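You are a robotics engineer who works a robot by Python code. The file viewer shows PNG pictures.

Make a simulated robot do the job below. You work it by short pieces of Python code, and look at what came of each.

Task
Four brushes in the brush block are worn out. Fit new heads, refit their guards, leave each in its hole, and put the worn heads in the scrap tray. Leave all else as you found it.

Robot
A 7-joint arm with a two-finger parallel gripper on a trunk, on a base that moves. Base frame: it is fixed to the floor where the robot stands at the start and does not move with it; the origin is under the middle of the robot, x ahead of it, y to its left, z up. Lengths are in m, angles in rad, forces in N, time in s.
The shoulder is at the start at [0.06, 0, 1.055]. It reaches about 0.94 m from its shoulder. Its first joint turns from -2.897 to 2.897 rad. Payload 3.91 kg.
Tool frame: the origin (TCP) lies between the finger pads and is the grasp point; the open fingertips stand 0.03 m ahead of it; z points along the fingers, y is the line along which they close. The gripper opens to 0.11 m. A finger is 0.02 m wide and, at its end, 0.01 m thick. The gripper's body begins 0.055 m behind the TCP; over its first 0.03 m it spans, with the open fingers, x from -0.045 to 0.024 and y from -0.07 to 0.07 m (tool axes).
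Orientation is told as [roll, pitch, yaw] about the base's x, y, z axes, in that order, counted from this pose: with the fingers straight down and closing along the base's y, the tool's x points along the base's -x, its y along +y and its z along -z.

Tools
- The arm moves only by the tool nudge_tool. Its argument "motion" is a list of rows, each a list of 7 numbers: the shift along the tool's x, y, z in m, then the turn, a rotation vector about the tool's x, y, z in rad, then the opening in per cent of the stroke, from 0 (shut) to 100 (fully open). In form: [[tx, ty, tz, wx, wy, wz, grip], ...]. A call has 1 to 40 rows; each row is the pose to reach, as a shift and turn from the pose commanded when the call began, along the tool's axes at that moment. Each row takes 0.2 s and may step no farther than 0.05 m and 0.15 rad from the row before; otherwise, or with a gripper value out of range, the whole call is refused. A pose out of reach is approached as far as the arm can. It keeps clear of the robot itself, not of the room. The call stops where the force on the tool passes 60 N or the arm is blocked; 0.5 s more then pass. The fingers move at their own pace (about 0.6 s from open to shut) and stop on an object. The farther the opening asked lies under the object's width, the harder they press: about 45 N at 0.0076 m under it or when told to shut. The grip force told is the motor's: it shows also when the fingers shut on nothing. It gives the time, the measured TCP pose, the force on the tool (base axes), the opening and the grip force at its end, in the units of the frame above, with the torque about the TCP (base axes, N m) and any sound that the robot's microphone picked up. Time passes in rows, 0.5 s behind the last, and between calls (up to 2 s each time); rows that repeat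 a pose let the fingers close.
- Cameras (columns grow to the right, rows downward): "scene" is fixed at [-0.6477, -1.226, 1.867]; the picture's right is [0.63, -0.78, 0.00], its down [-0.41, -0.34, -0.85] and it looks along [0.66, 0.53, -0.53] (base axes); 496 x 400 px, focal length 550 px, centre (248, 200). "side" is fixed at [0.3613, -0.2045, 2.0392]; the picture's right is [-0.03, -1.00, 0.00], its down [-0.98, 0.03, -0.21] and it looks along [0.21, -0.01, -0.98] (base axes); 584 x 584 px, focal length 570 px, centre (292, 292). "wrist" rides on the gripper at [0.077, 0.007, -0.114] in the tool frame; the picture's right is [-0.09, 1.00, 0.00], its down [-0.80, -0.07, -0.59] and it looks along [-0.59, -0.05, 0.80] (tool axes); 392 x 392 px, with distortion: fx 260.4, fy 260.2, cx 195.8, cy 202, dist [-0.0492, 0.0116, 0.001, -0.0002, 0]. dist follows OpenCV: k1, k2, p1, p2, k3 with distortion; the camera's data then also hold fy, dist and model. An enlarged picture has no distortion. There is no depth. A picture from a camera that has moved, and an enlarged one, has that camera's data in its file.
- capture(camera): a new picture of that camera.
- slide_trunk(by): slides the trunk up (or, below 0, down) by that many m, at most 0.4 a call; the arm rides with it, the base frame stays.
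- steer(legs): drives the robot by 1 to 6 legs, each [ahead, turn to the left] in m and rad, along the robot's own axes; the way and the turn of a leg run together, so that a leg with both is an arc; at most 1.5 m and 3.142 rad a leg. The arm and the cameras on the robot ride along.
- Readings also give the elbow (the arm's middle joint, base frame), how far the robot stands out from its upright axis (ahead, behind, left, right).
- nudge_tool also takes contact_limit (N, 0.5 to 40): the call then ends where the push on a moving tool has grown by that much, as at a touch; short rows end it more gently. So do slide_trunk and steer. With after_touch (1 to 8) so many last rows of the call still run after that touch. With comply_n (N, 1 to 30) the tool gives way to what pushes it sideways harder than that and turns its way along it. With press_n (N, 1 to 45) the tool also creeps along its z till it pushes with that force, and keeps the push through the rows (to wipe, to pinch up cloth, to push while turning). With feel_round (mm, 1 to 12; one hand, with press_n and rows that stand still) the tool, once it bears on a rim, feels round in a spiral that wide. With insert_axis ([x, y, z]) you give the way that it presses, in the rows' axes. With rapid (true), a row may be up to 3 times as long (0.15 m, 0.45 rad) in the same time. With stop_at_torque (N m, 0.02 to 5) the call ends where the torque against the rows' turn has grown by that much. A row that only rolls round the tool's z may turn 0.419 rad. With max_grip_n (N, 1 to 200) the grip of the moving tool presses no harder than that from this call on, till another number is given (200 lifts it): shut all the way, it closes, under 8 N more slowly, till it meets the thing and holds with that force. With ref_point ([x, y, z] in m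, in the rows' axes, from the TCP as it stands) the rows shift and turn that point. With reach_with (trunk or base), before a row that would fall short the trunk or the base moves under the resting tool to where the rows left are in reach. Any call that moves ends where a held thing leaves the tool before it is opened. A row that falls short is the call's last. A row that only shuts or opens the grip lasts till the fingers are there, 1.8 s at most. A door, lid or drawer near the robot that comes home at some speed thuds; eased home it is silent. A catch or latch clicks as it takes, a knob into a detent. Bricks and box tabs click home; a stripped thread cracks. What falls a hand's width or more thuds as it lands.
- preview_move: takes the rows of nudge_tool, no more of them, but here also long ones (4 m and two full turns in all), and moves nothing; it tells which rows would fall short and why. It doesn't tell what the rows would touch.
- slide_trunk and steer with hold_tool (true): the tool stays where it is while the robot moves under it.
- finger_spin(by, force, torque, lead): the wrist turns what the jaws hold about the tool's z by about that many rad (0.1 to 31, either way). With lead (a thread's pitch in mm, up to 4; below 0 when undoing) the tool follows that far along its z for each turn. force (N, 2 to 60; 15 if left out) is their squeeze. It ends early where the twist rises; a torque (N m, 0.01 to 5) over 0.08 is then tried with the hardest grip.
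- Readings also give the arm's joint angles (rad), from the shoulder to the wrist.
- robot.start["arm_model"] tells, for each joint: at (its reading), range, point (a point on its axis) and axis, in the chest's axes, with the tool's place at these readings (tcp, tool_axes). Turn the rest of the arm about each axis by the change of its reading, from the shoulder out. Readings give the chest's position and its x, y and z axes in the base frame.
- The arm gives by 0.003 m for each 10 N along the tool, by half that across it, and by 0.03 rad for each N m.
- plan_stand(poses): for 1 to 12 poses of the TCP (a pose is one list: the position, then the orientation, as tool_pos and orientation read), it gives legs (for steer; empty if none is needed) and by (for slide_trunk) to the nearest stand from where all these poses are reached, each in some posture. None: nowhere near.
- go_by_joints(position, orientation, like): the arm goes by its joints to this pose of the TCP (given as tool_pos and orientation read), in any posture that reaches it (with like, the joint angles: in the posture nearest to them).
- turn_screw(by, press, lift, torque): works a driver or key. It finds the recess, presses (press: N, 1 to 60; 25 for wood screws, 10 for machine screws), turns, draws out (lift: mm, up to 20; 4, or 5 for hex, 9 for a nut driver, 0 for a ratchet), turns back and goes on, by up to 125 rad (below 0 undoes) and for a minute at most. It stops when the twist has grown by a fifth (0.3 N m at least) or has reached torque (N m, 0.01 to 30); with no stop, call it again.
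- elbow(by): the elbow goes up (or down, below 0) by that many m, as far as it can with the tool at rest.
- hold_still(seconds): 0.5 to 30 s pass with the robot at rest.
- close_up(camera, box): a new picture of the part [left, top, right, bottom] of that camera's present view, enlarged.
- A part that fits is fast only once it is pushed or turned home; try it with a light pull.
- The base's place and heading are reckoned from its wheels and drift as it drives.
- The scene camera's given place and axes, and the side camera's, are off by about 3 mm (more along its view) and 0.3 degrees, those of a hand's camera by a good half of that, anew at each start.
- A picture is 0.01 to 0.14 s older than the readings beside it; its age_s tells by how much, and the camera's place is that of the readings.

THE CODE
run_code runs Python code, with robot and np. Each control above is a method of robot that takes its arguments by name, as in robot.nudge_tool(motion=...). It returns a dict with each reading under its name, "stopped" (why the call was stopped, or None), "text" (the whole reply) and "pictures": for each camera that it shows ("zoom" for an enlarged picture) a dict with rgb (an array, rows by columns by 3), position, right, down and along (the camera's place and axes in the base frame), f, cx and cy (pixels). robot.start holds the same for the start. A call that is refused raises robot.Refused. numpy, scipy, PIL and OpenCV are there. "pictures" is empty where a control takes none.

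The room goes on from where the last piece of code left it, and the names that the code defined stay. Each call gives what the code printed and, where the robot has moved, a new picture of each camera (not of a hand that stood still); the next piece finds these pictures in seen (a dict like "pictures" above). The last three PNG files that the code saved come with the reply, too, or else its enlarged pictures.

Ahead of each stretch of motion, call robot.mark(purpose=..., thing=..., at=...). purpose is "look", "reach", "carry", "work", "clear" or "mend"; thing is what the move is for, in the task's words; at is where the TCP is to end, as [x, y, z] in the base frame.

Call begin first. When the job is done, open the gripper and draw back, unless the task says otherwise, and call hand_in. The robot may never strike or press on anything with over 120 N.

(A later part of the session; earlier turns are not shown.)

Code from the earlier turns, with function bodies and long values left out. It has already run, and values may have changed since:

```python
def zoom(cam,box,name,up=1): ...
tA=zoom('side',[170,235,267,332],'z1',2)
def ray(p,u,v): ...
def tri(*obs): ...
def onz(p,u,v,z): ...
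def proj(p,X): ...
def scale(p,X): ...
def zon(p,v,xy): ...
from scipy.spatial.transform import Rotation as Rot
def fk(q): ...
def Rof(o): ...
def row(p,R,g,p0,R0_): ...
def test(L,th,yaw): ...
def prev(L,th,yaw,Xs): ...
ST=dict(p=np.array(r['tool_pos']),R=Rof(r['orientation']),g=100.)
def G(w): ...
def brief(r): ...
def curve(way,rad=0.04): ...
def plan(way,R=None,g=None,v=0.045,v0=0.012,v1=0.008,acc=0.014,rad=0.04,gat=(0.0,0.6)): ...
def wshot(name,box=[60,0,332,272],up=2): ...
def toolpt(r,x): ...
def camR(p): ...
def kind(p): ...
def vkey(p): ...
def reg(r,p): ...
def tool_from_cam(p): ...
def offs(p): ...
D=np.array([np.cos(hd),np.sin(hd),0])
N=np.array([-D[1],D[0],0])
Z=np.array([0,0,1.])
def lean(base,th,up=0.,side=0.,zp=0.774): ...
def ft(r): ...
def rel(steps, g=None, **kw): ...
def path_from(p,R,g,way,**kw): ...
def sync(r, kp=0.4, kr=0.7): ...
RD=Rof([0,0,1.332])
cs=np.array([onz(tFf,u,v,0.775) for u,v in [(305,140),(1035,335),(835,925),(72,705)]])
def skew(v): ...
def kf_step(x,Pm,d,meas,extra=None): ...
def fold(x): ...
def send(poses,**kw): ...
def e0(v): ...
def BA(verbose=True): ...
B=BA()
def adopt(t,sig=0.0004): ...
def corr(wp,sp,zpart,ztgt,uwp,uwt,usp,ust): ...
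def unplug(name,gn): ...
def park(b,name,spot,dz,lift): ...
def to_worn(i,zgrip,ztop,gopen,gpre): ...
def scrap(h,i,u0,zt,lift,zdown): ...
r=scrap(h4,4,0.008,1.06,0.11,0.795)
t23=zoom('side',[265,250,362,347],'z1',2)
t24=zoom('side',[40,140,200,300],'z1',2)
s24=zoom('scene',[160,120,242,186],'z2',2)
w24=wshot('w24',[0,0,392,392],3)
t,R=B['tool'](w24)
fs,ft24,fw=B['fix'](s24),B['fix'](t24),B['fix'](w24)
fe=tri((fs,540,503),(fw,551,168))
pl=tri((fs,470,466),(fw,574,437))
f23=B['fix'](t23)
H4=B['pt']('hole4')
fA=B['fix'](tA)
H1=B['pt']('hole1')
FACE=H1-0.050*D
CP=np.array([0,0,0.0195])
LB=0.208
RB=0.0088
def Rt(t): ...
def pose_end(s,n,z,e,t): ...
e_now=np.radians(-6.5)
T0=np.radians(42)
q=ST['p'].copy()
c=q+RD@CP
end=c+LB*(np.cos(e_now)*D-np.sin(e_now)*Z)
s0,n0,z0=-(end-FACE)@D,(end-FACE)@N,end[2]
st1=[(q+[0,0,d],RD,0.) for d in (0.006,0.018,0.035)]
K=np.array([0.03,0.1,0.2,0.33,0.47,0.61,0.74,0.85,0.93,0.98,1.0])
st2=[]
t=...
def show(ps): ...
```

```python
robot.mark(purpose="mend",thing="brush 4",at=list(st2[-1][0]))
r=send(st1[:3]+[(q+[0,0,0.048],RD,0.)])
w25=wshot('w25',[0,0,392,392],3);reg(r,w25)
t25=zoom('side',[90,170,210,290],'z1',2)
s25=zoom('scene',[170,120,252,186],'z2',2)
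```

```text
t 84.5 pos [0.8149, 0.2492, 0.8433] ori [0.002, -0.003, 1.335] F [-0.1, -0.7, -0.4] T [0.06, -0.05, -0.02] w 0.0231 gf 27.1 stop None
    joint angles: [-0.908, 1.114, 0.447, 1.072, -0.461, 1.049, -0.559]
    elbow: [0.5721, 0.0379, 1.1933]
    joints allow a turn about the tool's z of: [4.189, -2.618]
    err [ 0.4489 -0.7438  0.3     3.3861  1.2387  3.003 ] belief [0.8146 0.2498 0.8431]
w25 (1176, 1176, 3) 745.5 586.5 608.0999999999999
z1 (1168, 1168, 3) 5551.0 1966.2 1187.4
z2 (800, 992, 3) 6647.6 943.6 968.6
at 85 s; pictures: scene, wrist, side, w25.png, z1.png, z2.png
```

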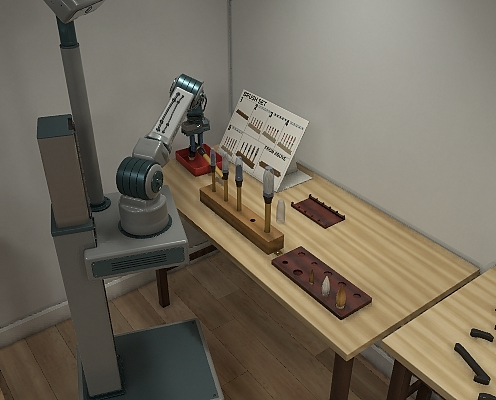

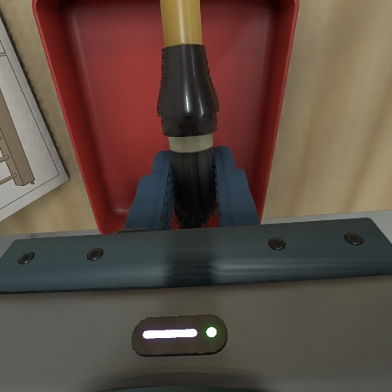

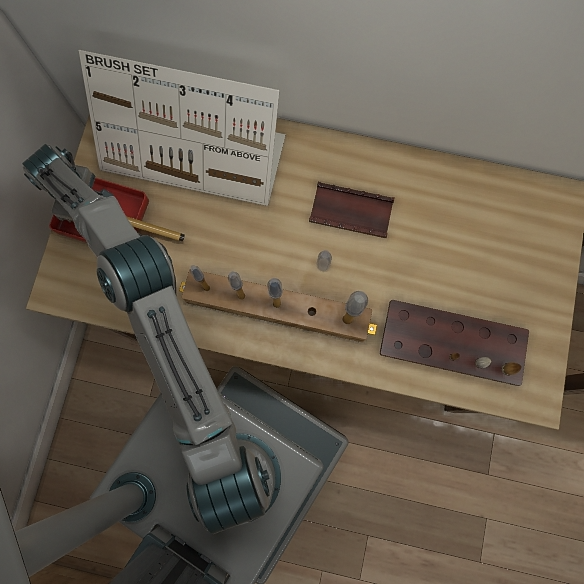

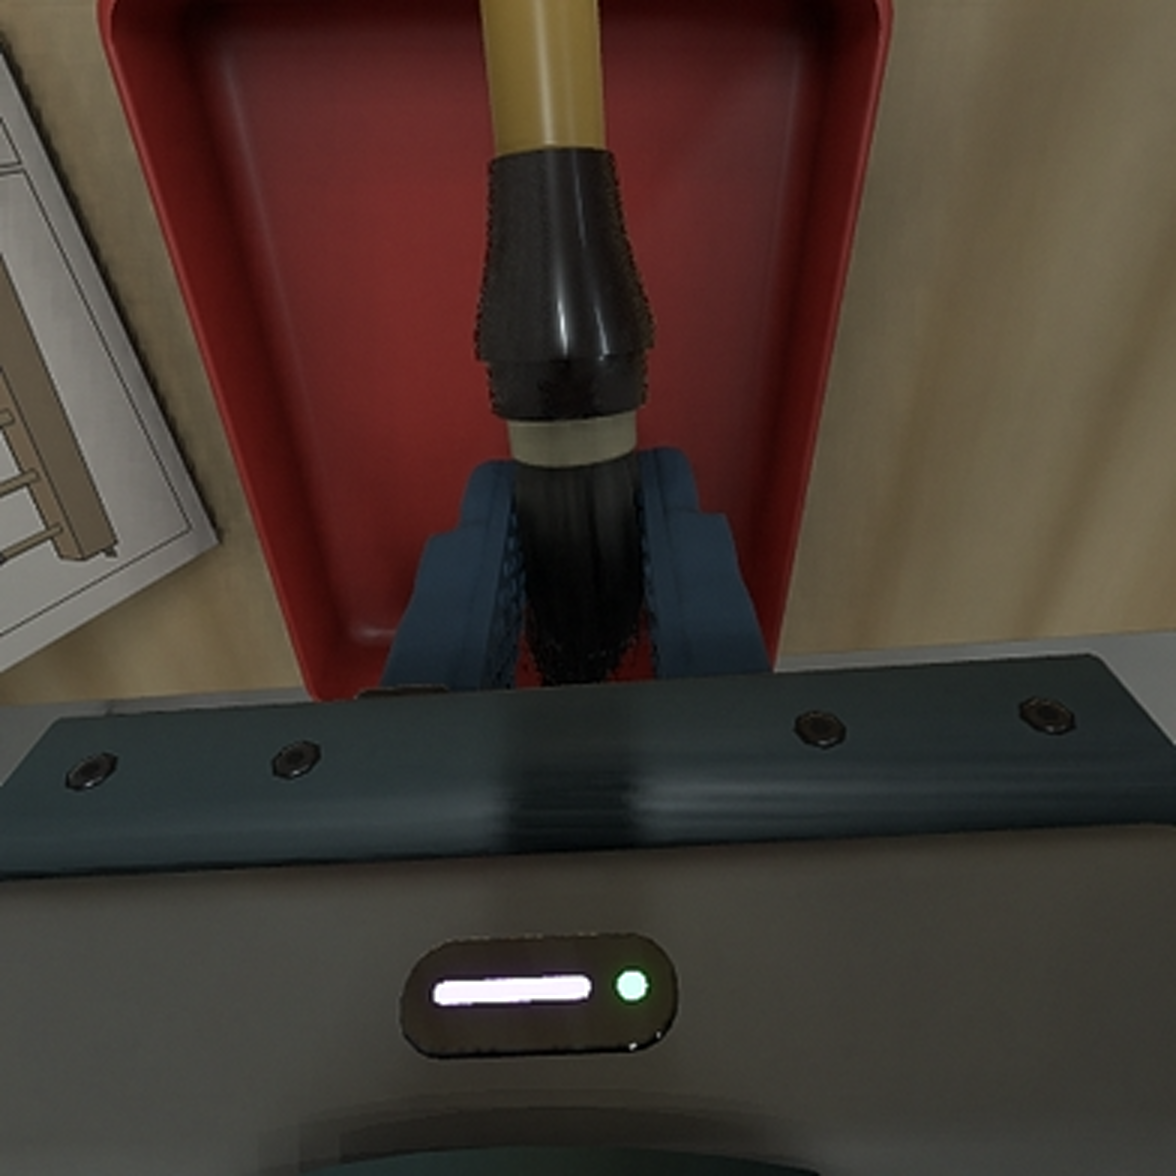

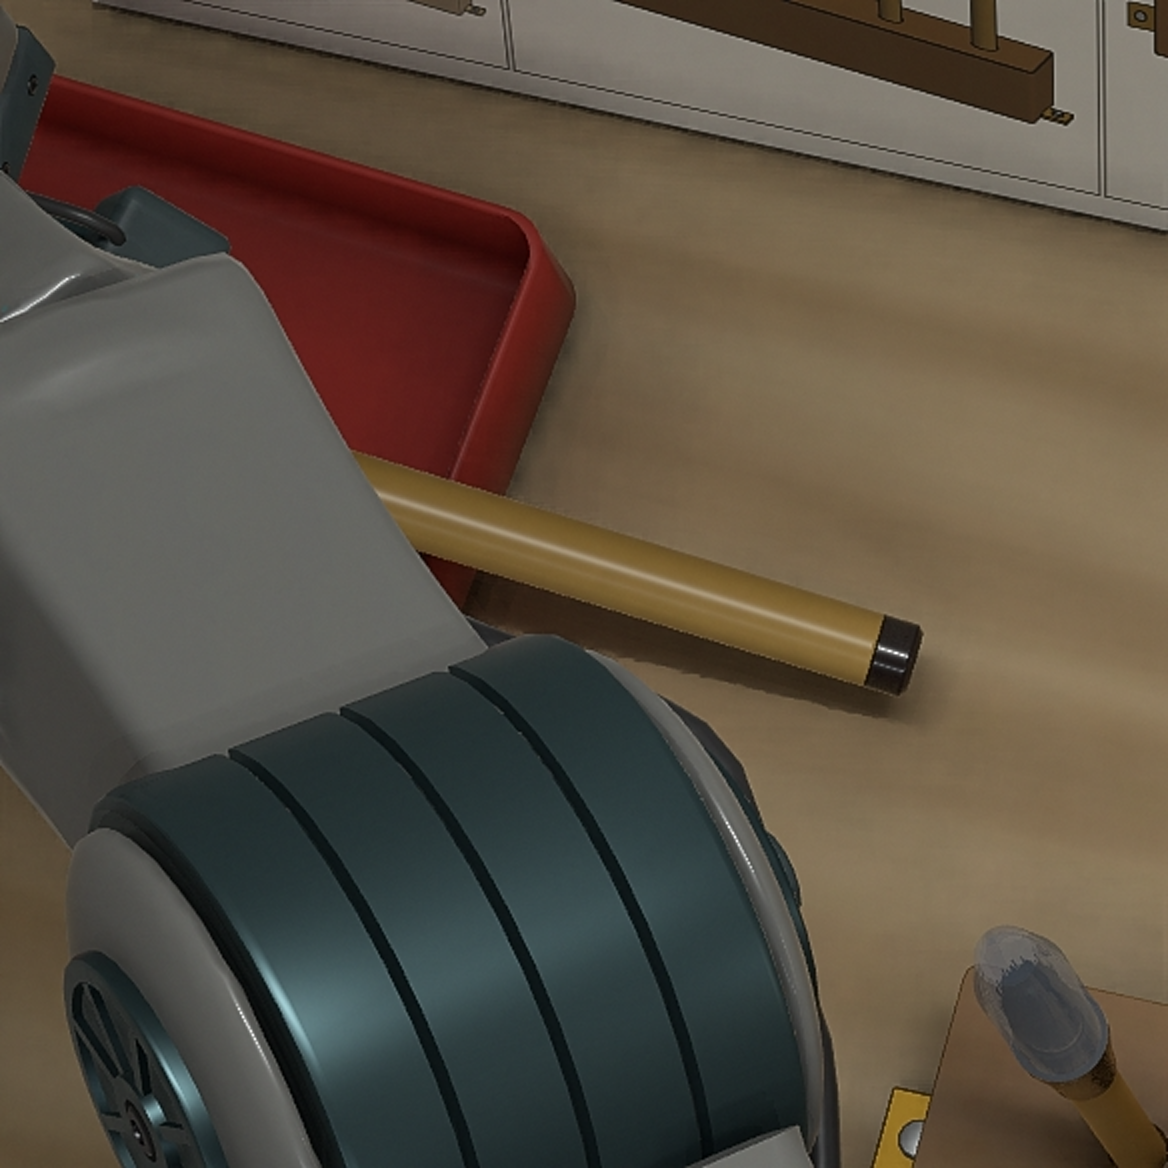

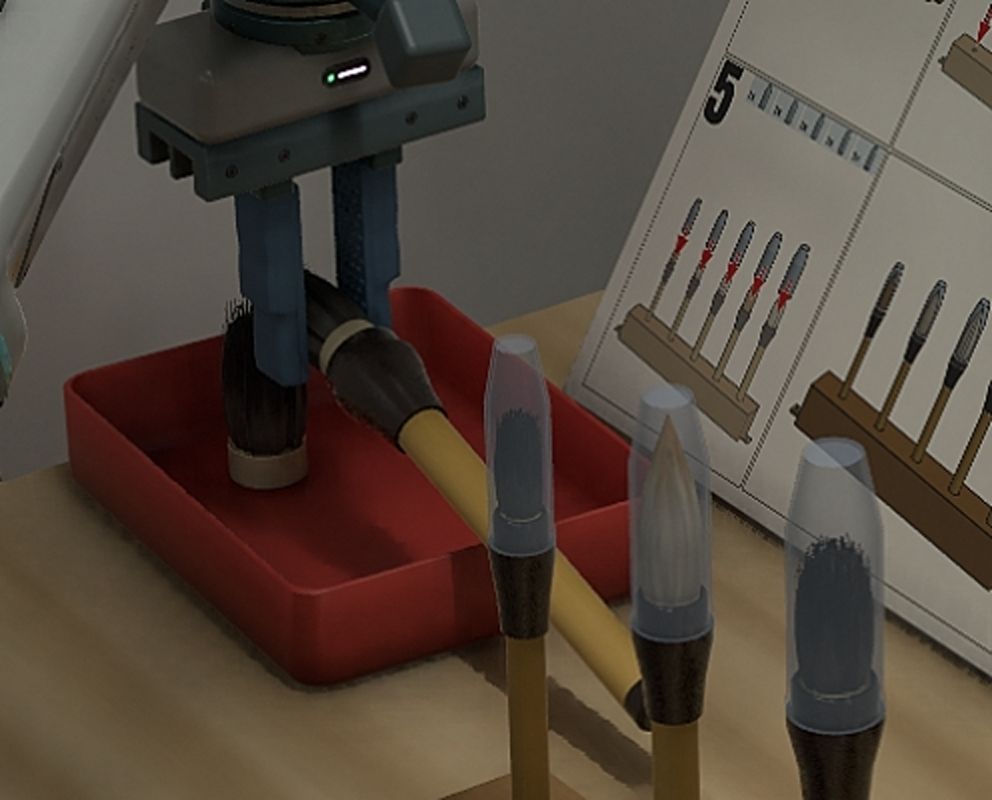

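```python
t,R=B['tool'](w25);print('tool',t)
fs,ft25,fw=B['fix'](s25),B['fix'](t25),B['fix'](w25)
fe=tri((fs,421,428),(fw,551,152));print('ferrule narrow end',fe,R.T@(fe[0]-t))
pl=tri((fs,345,346),(fw,574,440));print('plug',pl,R.T@(pl[0]-t))
en=tri((fs,648,714),(ft25,912,659));print('end',en,R.T@(en[0]-t))
d=en[0]-fe[0];print('elev',np.degrees(np.arcsin(-d[2]/np.linalg.norm(d))),np.linalg.norm(d))
d=fe[0]-pl[0];print('elev2',np.degrees(np.arcsin(-d[2]/np.linalg.norm(d))),np.linalg.norm(d))
ENDT=R.T@(en[0]-t);FET=R.T@(fe[0]-t)
```

```text
tool [0.8142 0.2495 0.8434]
ferrule narrow end (array([0.7984, 0.1873, 0.8138]), [0.0001, 0.0001]) [0.0642 0.0007 0.0296]
plug (array([0.8091, 0.232 , 0.826 ]), [0.0007, 0.0007]) [0.0183 0.0008 0.0174]
end (array([0.7618, 0.0493, 0.7694]), [0.0023, 0.0023]) [0.2071 0.0039 0.0737]
elev 17.24527673011821 0.1495343606636644
elev2 14.89626114879 0.04754103837669275
at 85 s; pictures: none, as the robot has not moved
```

```python
ENDT=np.array([0.207,0.003,0.072])
def pose_e(s,n,z,t,endt):
    R=Rt(t);return FACE-s*D+n*N+z*Z-R@endt,R
end=ST['p']+ST['R']@ENDT;s0,n0,z0=-(end-FACE)@D,(end-FACE)@N,end[2];print(s0,n0,z0)
T1=np.radians(28)
K=np.array([0.04,0.13,0.27,0.43,0.59,0.74,0.86,0.94,0.985,1.0])
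ps=[pose_e(s0+(0.015-s0)*k,n0+(0.023-n0)*k,z0+(0.756-z0)*k**3+0.008*np.sin(np.pi*k),T1*k,ENDT)+(0.,) for k in K]
show(ps)
r=send(ps)
w26=wshot('w26',[0,0,392,392],2);reg(r,w26)
t26=zoom('side',[110,210,220,320],'z1',2)
s26=zoom('scene',[160,130,250,210],'z2',2)
```

```text
0.0396010430277775 0.1073284788029179 0.7711163002766601
[0.2442 0.1071 0.8482] cam [0.1567 0.1    0.9715] step 0.007
[0.2384 0.0995 0.8593] cam [0.1457 0.0924 0.9786] step 0.015
[0.2287 0.0877 0.8754] cam [0.128  0.0806 0.9882] step 0.022
[0.2164 0.0742 0.8913] cam [0.1072 0.0671 0.9958] step 0.024
[0.2031 0.0607 0.9036] cam [0.086  0.0536 0.9993] step 0.023
[0.1895 0.048  0.9114] cam [0.0658 0.041  0.9982] step 0.02
[0.1781 0.0379 0.9151] cam [0.0495 0.0309 0.9945] step 0.016
[0.1701 0.0312 0.9164] cam [0.0385 0.0241 0.9907] step 0.011
[0.1655 0.0274 0.9167] cam [0.0323 0.0203 0.9881] step 0.006
[0.164  0.0261 0.9168] cam [0.0302 0.0191 0.9872] step 0.002
t 86.8 pos [0.7118, 0.1891, 0.9166] ori [-0.003, -0.484, 1.331] F [1.1, -0.5, -1.7] T [-0.01, -0.02, 0.01] w 0.0231 gf 26.2 stop None
    joint angles: [-0.4, 0.738, 0.778, 1.894, -0.279, 0.382, -0.714]
    elbow: [0.5181, -0.1194, 1.3208]
    joints allow a turn about the tool's z of: [4.887, -2.967]
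    err [-1.345  -0.2775 -0.1521 -5.2454 -1.7031 -2.4628] belief [0.7131 0.1894 0.9168]
w26 (784, 784, 3) 497.0 391.0 405.4
z1 (1168, 1168, 3) 6055.6 1932.6 870.6
z2 (800, 992, 3) 5495.0 926.0 700.0
at 87 s; pictures: scene, wrist, side, w26.png, z1.png, z2.png
```

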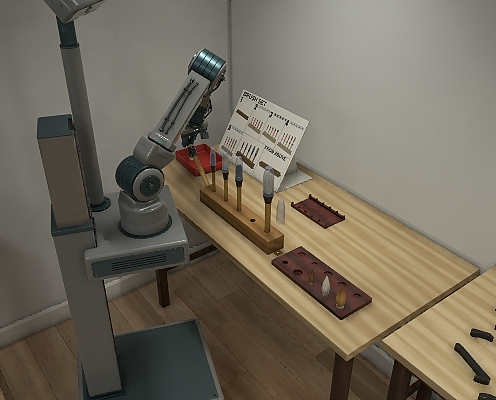

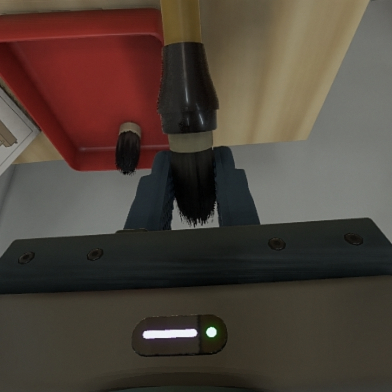

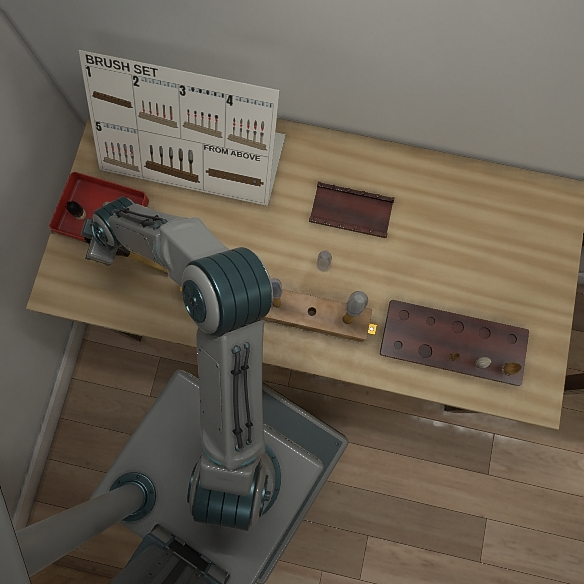

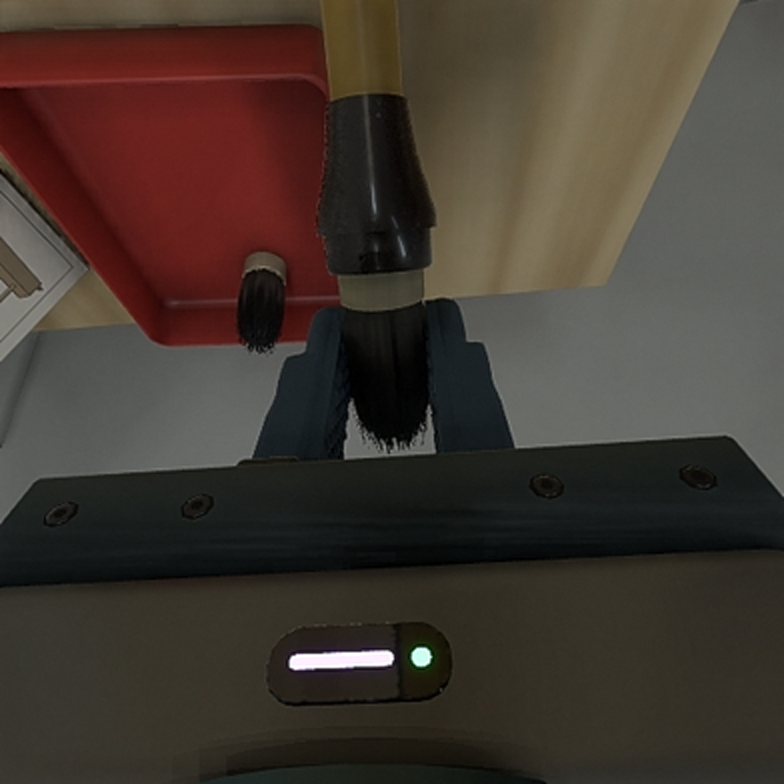

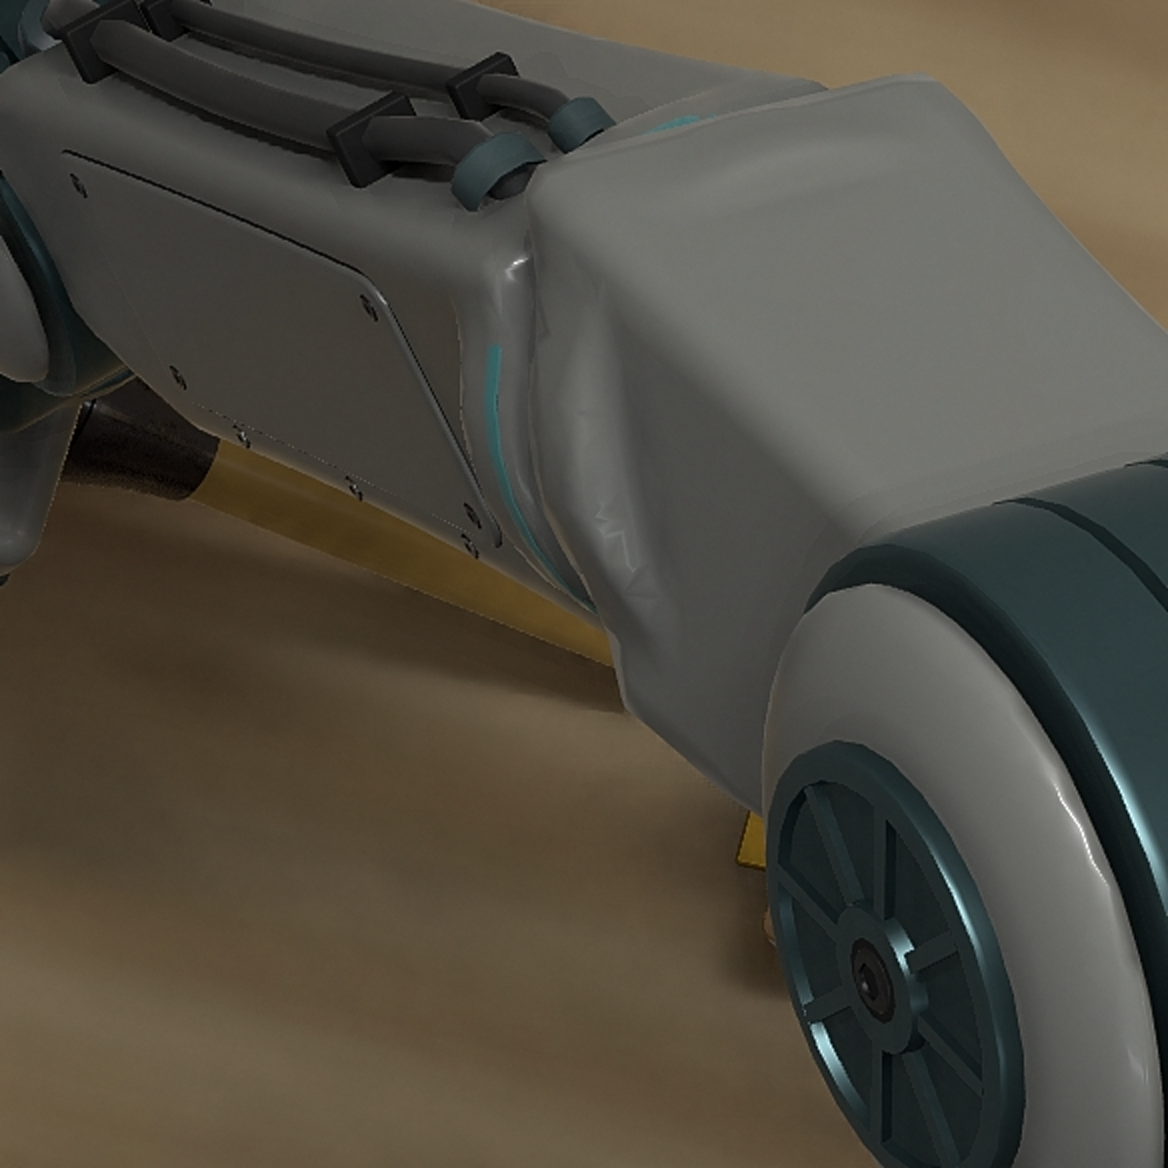

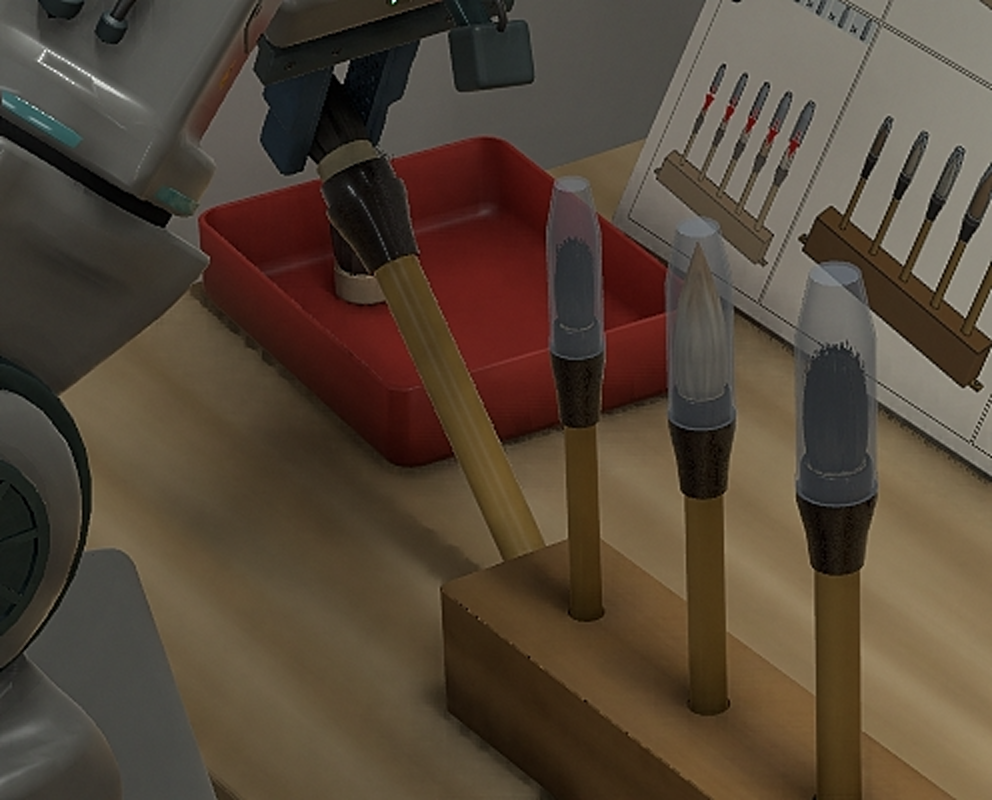

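```python
t,R=B['tool'](w26);print('tool',t)
fs,ft26,fw=B['fix'](s26),B['fix'](t26),B['fix'](w26)
def snz(X): return np.array([-(X-FACE)@D,(X-FACE)@N,X[2]])
fe=tri((fs,395,264),(fw,367,98));print('ferrule narrow end',fe,R.T@(fe[0]-t),snz(fe[0]))
def plane_of(p,a,b):
    o,d1=ray(p,*a);_,d2=ray(p,*b);n=np.cross(d1,d2);return o,n/np.linalg.norm(n)
o1,n1=plane_of(fs,(395,264),(523,553))
o2,n2=plane_of(fw,(367,98),(360,0))
ax=np.cross(n1,n2);ax/=np.linalg.norm(ax)*np.sign(-ax[2]);print('axis',ax,'elev',np.degrees(np.arcsin(-ax[2])),ax@N,'in tool',R.T@ax,np.degrees(np.arctan2((R.T@ax)[2],(R.T@ax)[0])))
print('end',snz(fe[0]+0.149*ax))
# check with side view: lower edge of handle
for k in (0.0,0.05,0.1): print(proj(ft26,fe[0]+k*ax))
wz=wshot('wz',[130,90,250,230],3)
sz=zoom('scene',[170,125,215,170],'z2',3)
r=robot.hold_still(seconds=0.5) if False else r
```

```text
tool [0.7124 0.1886 0.9168]
ferrule narrow end (array([0.701 , 0.1453, 0.8621]), [0.0002, 0.0002]) [0.065  0.0008 0.0276] [0.1183 0.0247 0.8621]
axis [-0.1813 -0.6834 -0.7071] elev 45.00218611119999 -0.014895940468031723 in tool [0.9546 0.0143 0.2976] 17.31702933608985
end [0.0129 0.0225 0.7567]
[204.9129 461.05  ]
[416.0718 547.1844]
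[616.4952 628.9397]
wz (1176, 1176, 3) 2162.1000000000004 636.5999999999999 942.9000000000001
z2 (1200, 1488, 3) 14653.199999999999 2223.8999999999996 2000.1000000000001
at 87 s; pictures: wz.png, z2.png
```

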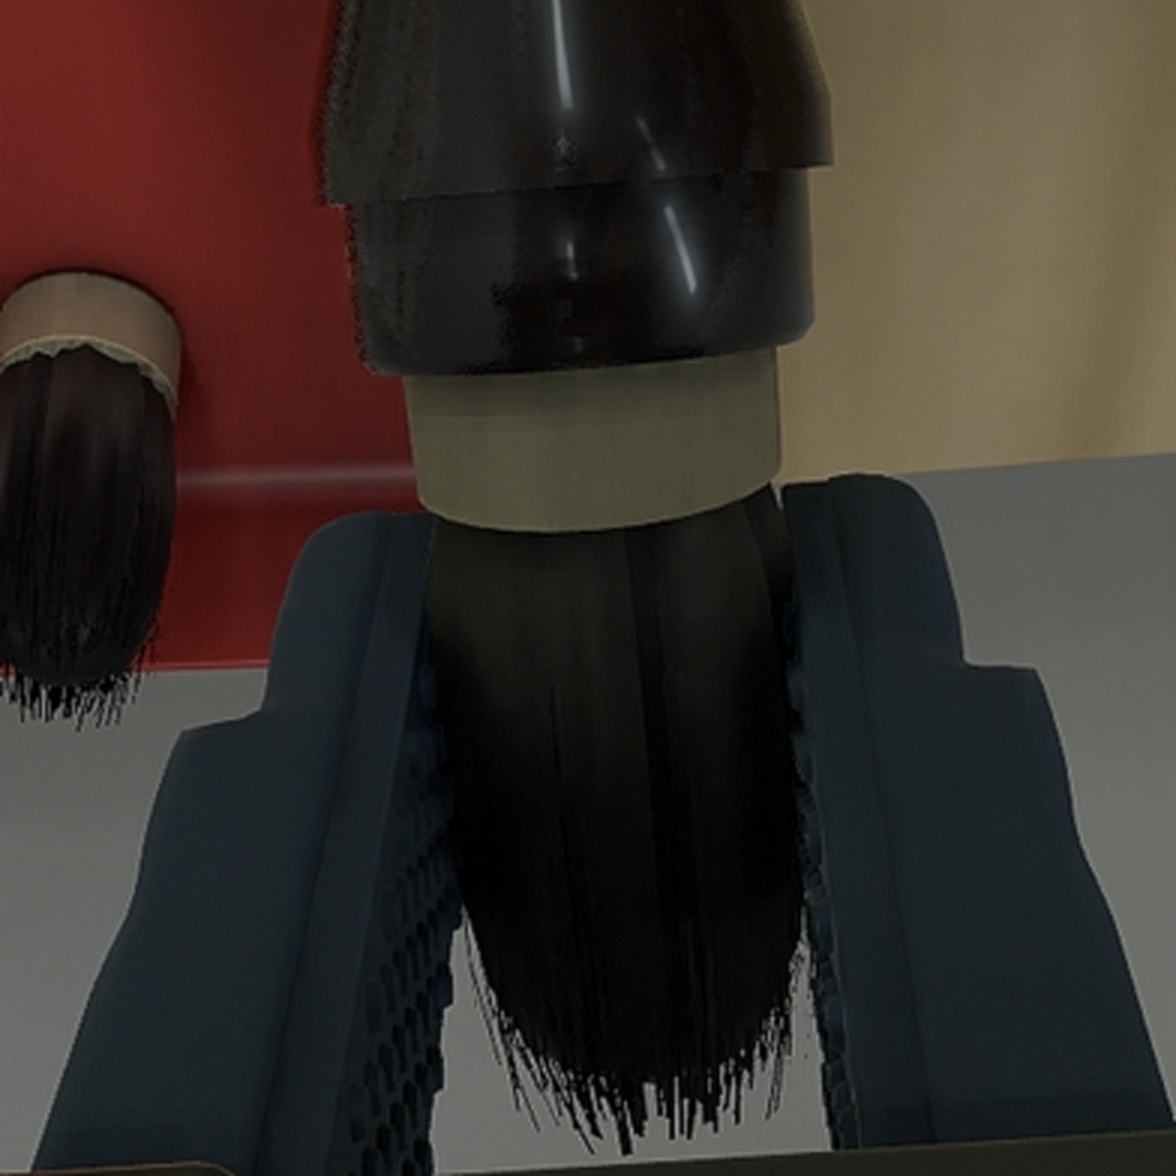

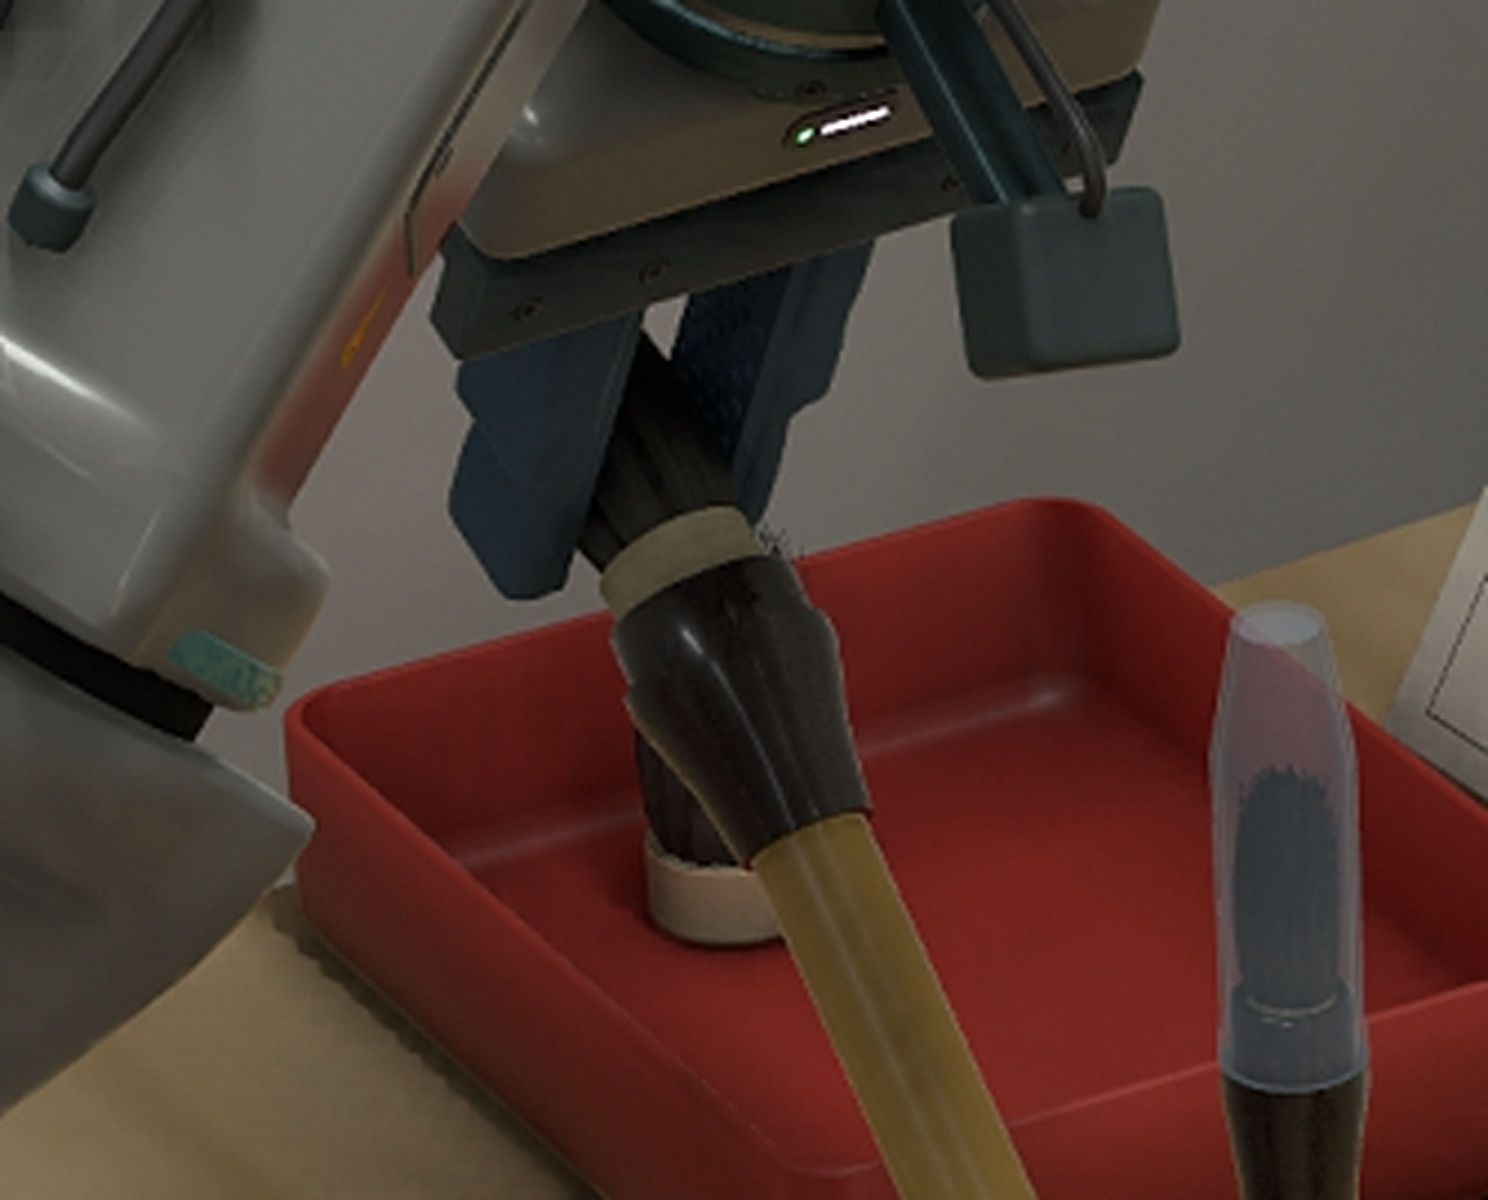

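```python
adopt(t,0.0006)
PL=np.array([0.026,0.001,0.019]);plug=ST['p']+ST['R']@PL
dirv=np.cos(np.radians(46.5))*D-np.sin(np.radians(46.5))*Z
ps=[]
for a,dd in [(2.2,0.004),(4.4,0.008),(6.6,0.011),(6.8,0.014),(6.8,0.017),(6.8,0.019),(6.8,0.021),(6.8,0.023),(6.8,0.025),(6.8,0.027)]:
    R=Rt(T1+np.radians(a));ps.append((plug+dd*dirv-R@PL,R,0.))
r=send(ps,contact_limit=14)
print('advance',(ST['p']+ST['R']@PL-plug)@dirv)
w27=wshot('w27',[130,0,260,230],2);reg(r,w27)
s27=zoom('scene',[160,130,250,210],'z2',2)
```

```text
t 89.6 pos [0.7094, 0.1728, 0.9027] ori [0.004, -0.615, 1.326] F [1.5, 1.4, 1.0] T [0.09, -0.01, -0.01] w 0.0231 gf 26.3 stop stopped in row 10: the force on the tool changed by as much as was asked; the commanded pose now lies on the row's line, as far along as the tool got
    joint angles: [-0.237, 0.824, 0.888, 1.976, -0.281, 0.253, -0.82]
    elbow: [0.5299, -0.1639, 1.2978]
    joints allow a turn about the tool's z of: [5.061, -2.967]
    stopped in row 10: the force on the tool changed by as much as was asked; the commanded pose now lies on the row's line, as far along as the tool got
    err [ 1.1072  0.9478 -1.122   8.1169  1.0652 -3.7993] belief [0.7083 0.1719 0.9038]
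advance 0.01988630397970056
w27 (784, 784, 3) 862.0 394.4 690.6
z2 (800, 992, 3) 5495.0 926.0 700.0
at 90 s; pictures: scene, wrist, side, w27.png, z2.png
```

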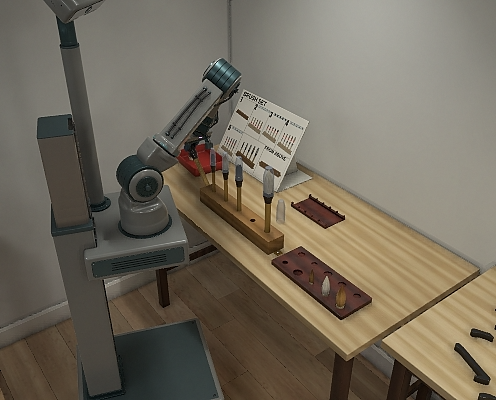

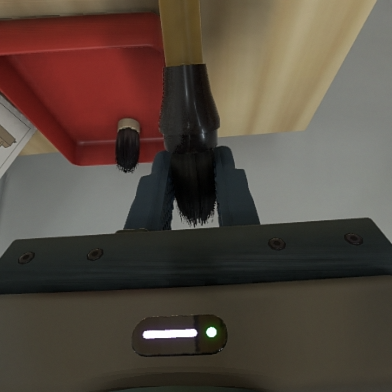

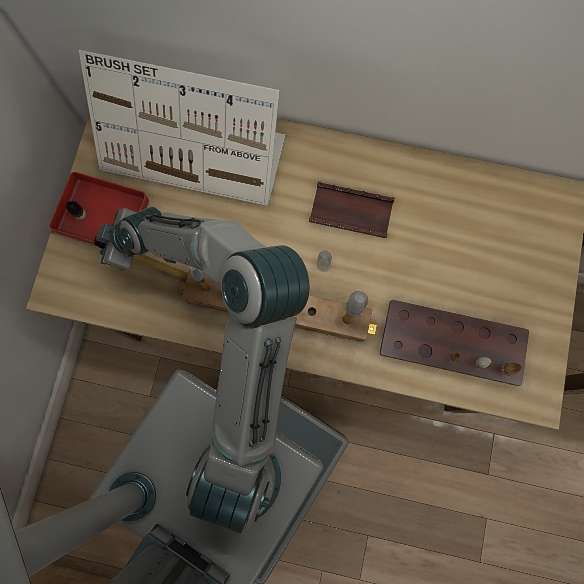

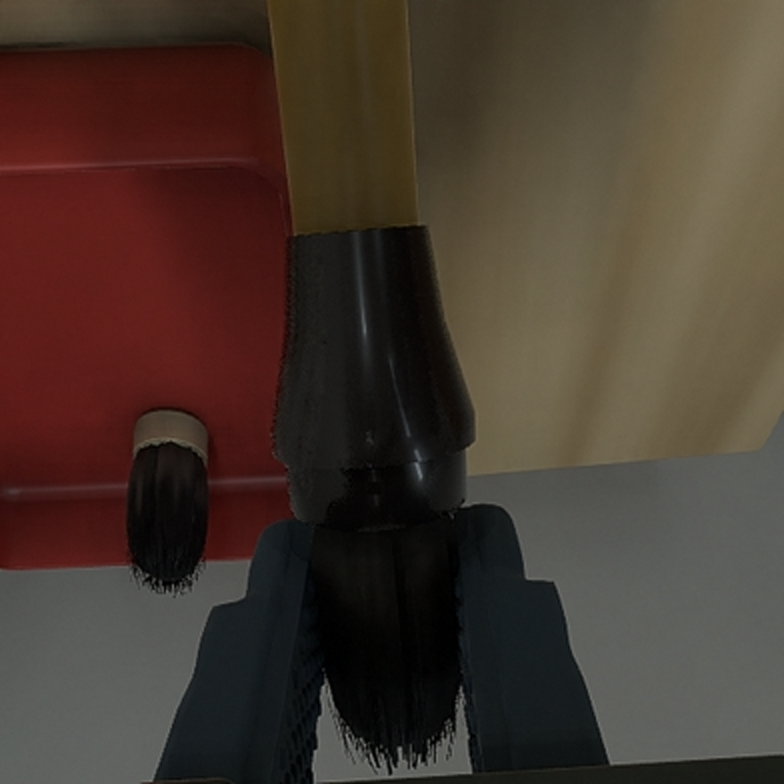

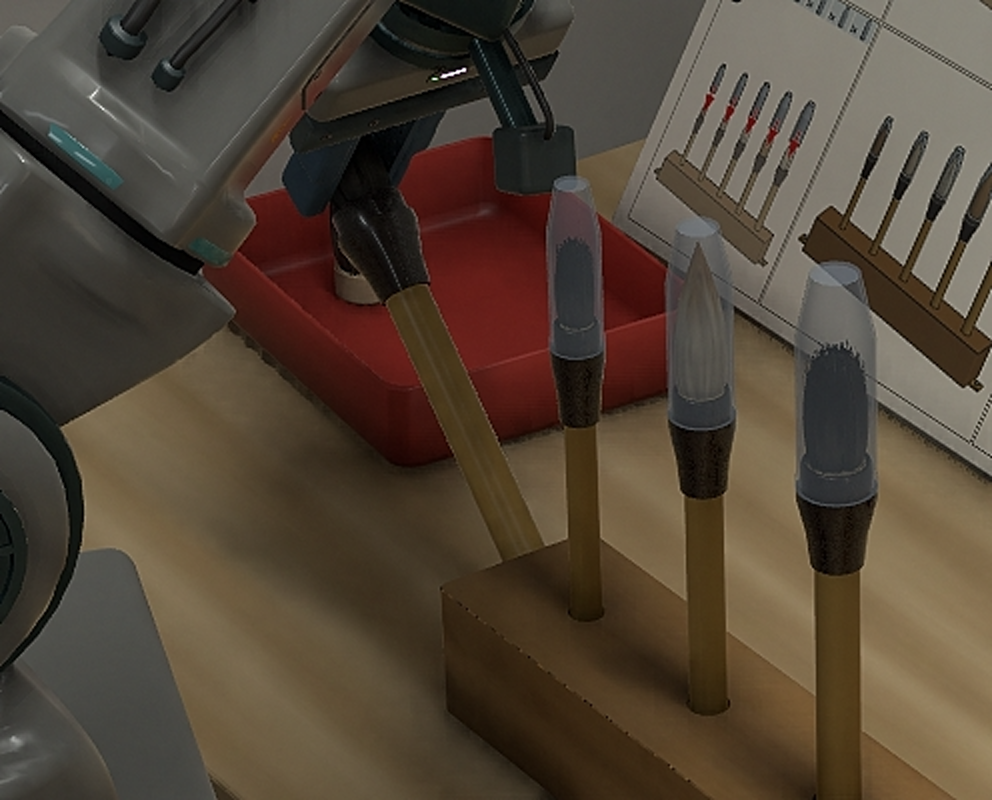

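```python
CP=np.array([0,0.0008,0.014]);LB=0.2075
c=ST['p']+ST['R']@CP;t_now=np.radians(34.8);e0_=np.radians(45.5)
end=c+LB*(np.cos(e0_)*D-np.sin(e0_)*Z);print('end',snz(end))
sE,nE,zE=snz(end)
s_off=sE-RB*np.sin(e0_);z_off=zE-RB*np.cos(e0_)
ps=[]
for k in np.linspace(0,1,16)[1:]:
    e=e0_+(np.pi/2-e0_)*k;t=t_now*max(0,1-k/0.75)
    ps.append(pose_end(RB*np.sin(e)+s_off*(1-k),nE,z_off+RB*np.cos(e)+0.001+0.005*k,e,t)+(0.,))
show(ps)
r=send(ps,contact_limit=12,max_grip_n=16)
w28=wshot('w28',[115,0,275,230],2);reg(r,w28)
s28=zoom('scene',[160,115,260,205],'z2',2)
```

```text
end [0.0083 0.0247 0.7443]
[0.1387 0.0255 0.9126] cam [0.0007 0.0185 0.9742] step 0.011
[0.1313 0.0255 0.9198] cam [-0.0032  0.0185  0.9889] step 0.01
[0.1236 0.0255 0.9266] cam [-0.007   0.0185  1.0028] step 0.01
[0.1155 0.0255 0.9329] cam [-0.0108  0.0185  1.016 ] step 0.01
[0.1071 0.0255 0.9387] cam [-0.0145  0.0185  1.0285] step 0.01
[0.0984 0.0255 0.9439] cam [-0.0181  0.0185  1.0402] step 0.01
[0.0895 0.0255 0.9486] cam [-0.0217  0.0185  1.051 ] step 0.01
[0.0803 0.0255 0.9527] cam [-0.0252  0.0185  1.061 ] step 0.01
[0.0709 0.0255 0.9563] cam [-0.0286  0.0185  1.0701] step 0.01
[0.0614 0.0255 0.9593] cam [-0.0319  0.0185  1.0783] step 0.01
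[0.0516 0.0255 0.9617] cam [-0.035   0.0185  1.0855] step 0.01
[0.0412 0.0255 0.9635] cam [-0.0438  0.0185  1.0885] step 0.011
[0.0305 0.0255 0.9648] cam [-0.0545  0.0185  1.0898] step 0.011
[0.0197 0.0255 0.9655] cam [-0.0653  0.0185  1.0905] step 0.011
[0.0088 0.0255 0.9657] cam [-0.0762  0.0185  1.0907] step 0.011
t 96.3 pos [0.6764, 0.0398, 0.9665] ori [0.001, -0.004, 1.33] F [0.8, 1.1, 3.7] T [0.25, -0.03, 0.05] w 0.0233 gf 17.4 stop None
    joint angles: [-0.347, 0.471, 0.654, 1.965, -0.377, 0.826, -0.705]
    elbow: [0.4407, -0.117, 1.3795]
    joints allow a turn about the tool's z of: [5.061, -2.967]
    err [ 0.4407  1.0692  0.8413  4.1231  0.0214 -1.998 ] belief [0.676  0.0387 0.9657]
w28 (784, 784, 3) 861.0 394.4 690.8
z2 (800, 992, 3) 4884.4 833.8 755.6
at 96 s; pictures: scene, wrist, side, w28.png, z2.png
```

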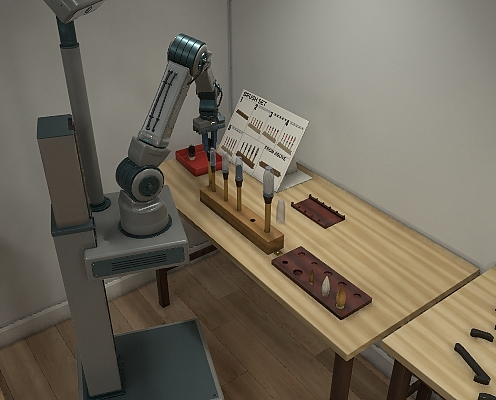

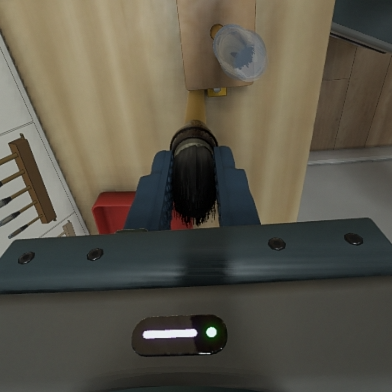

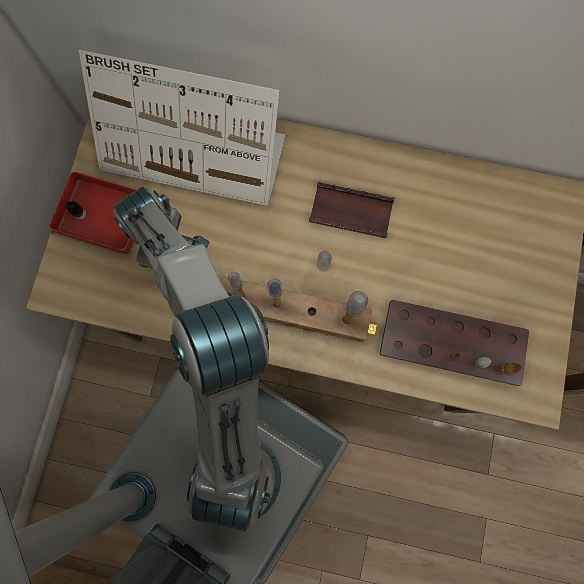

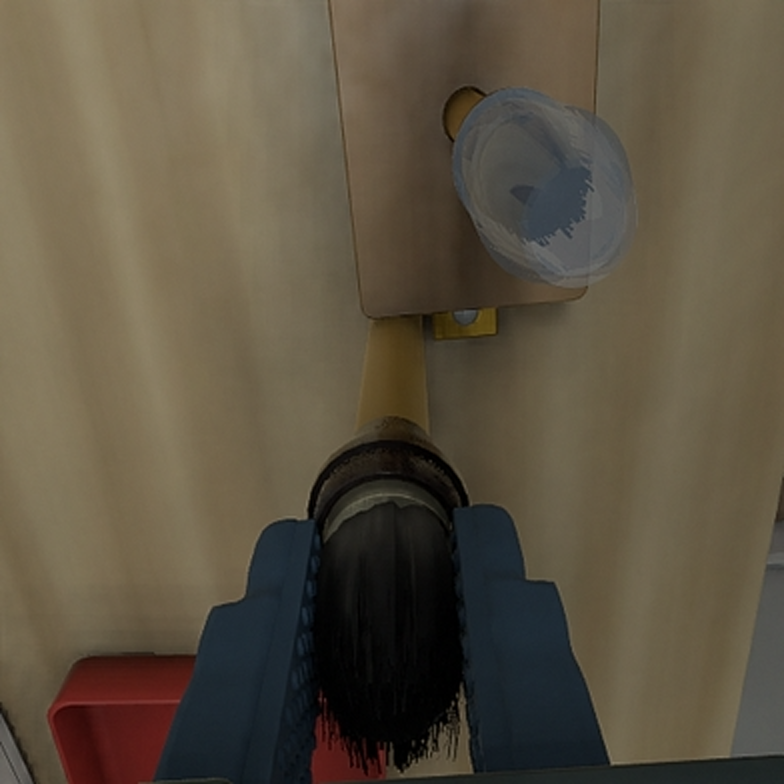

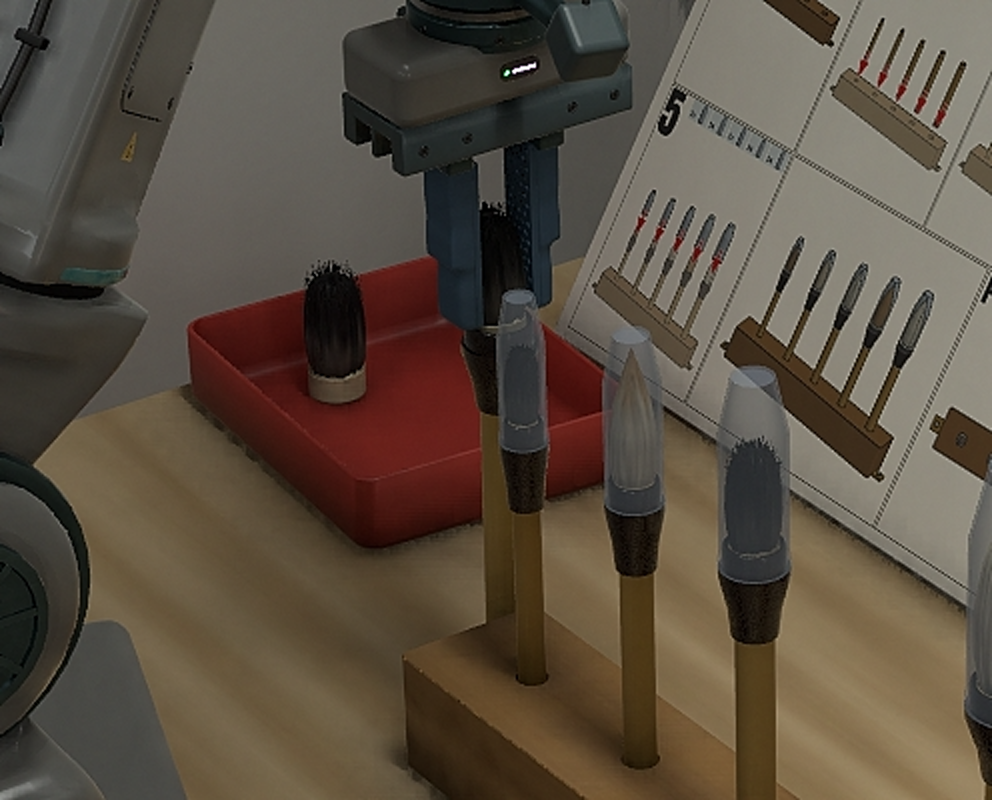

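```python
w29=wshot('w29',[125,100,265,240],2)
s29=zoom('scene',[195,130,230,175],'z2',3)
w30=wshot('w30',[165,115,225,175],2)
```

```text
w29 (784, 784, 3) 1441.4 396.2 572.0
z2 (1200, 1488, 3) 14653.199999999999 1690.8000000000002 1866.6000000000001
w30 (784, 784, 3) 3362.6 402.0 1132.4
at 96 s; pictures: w29.png, z2.png, w30.png
```

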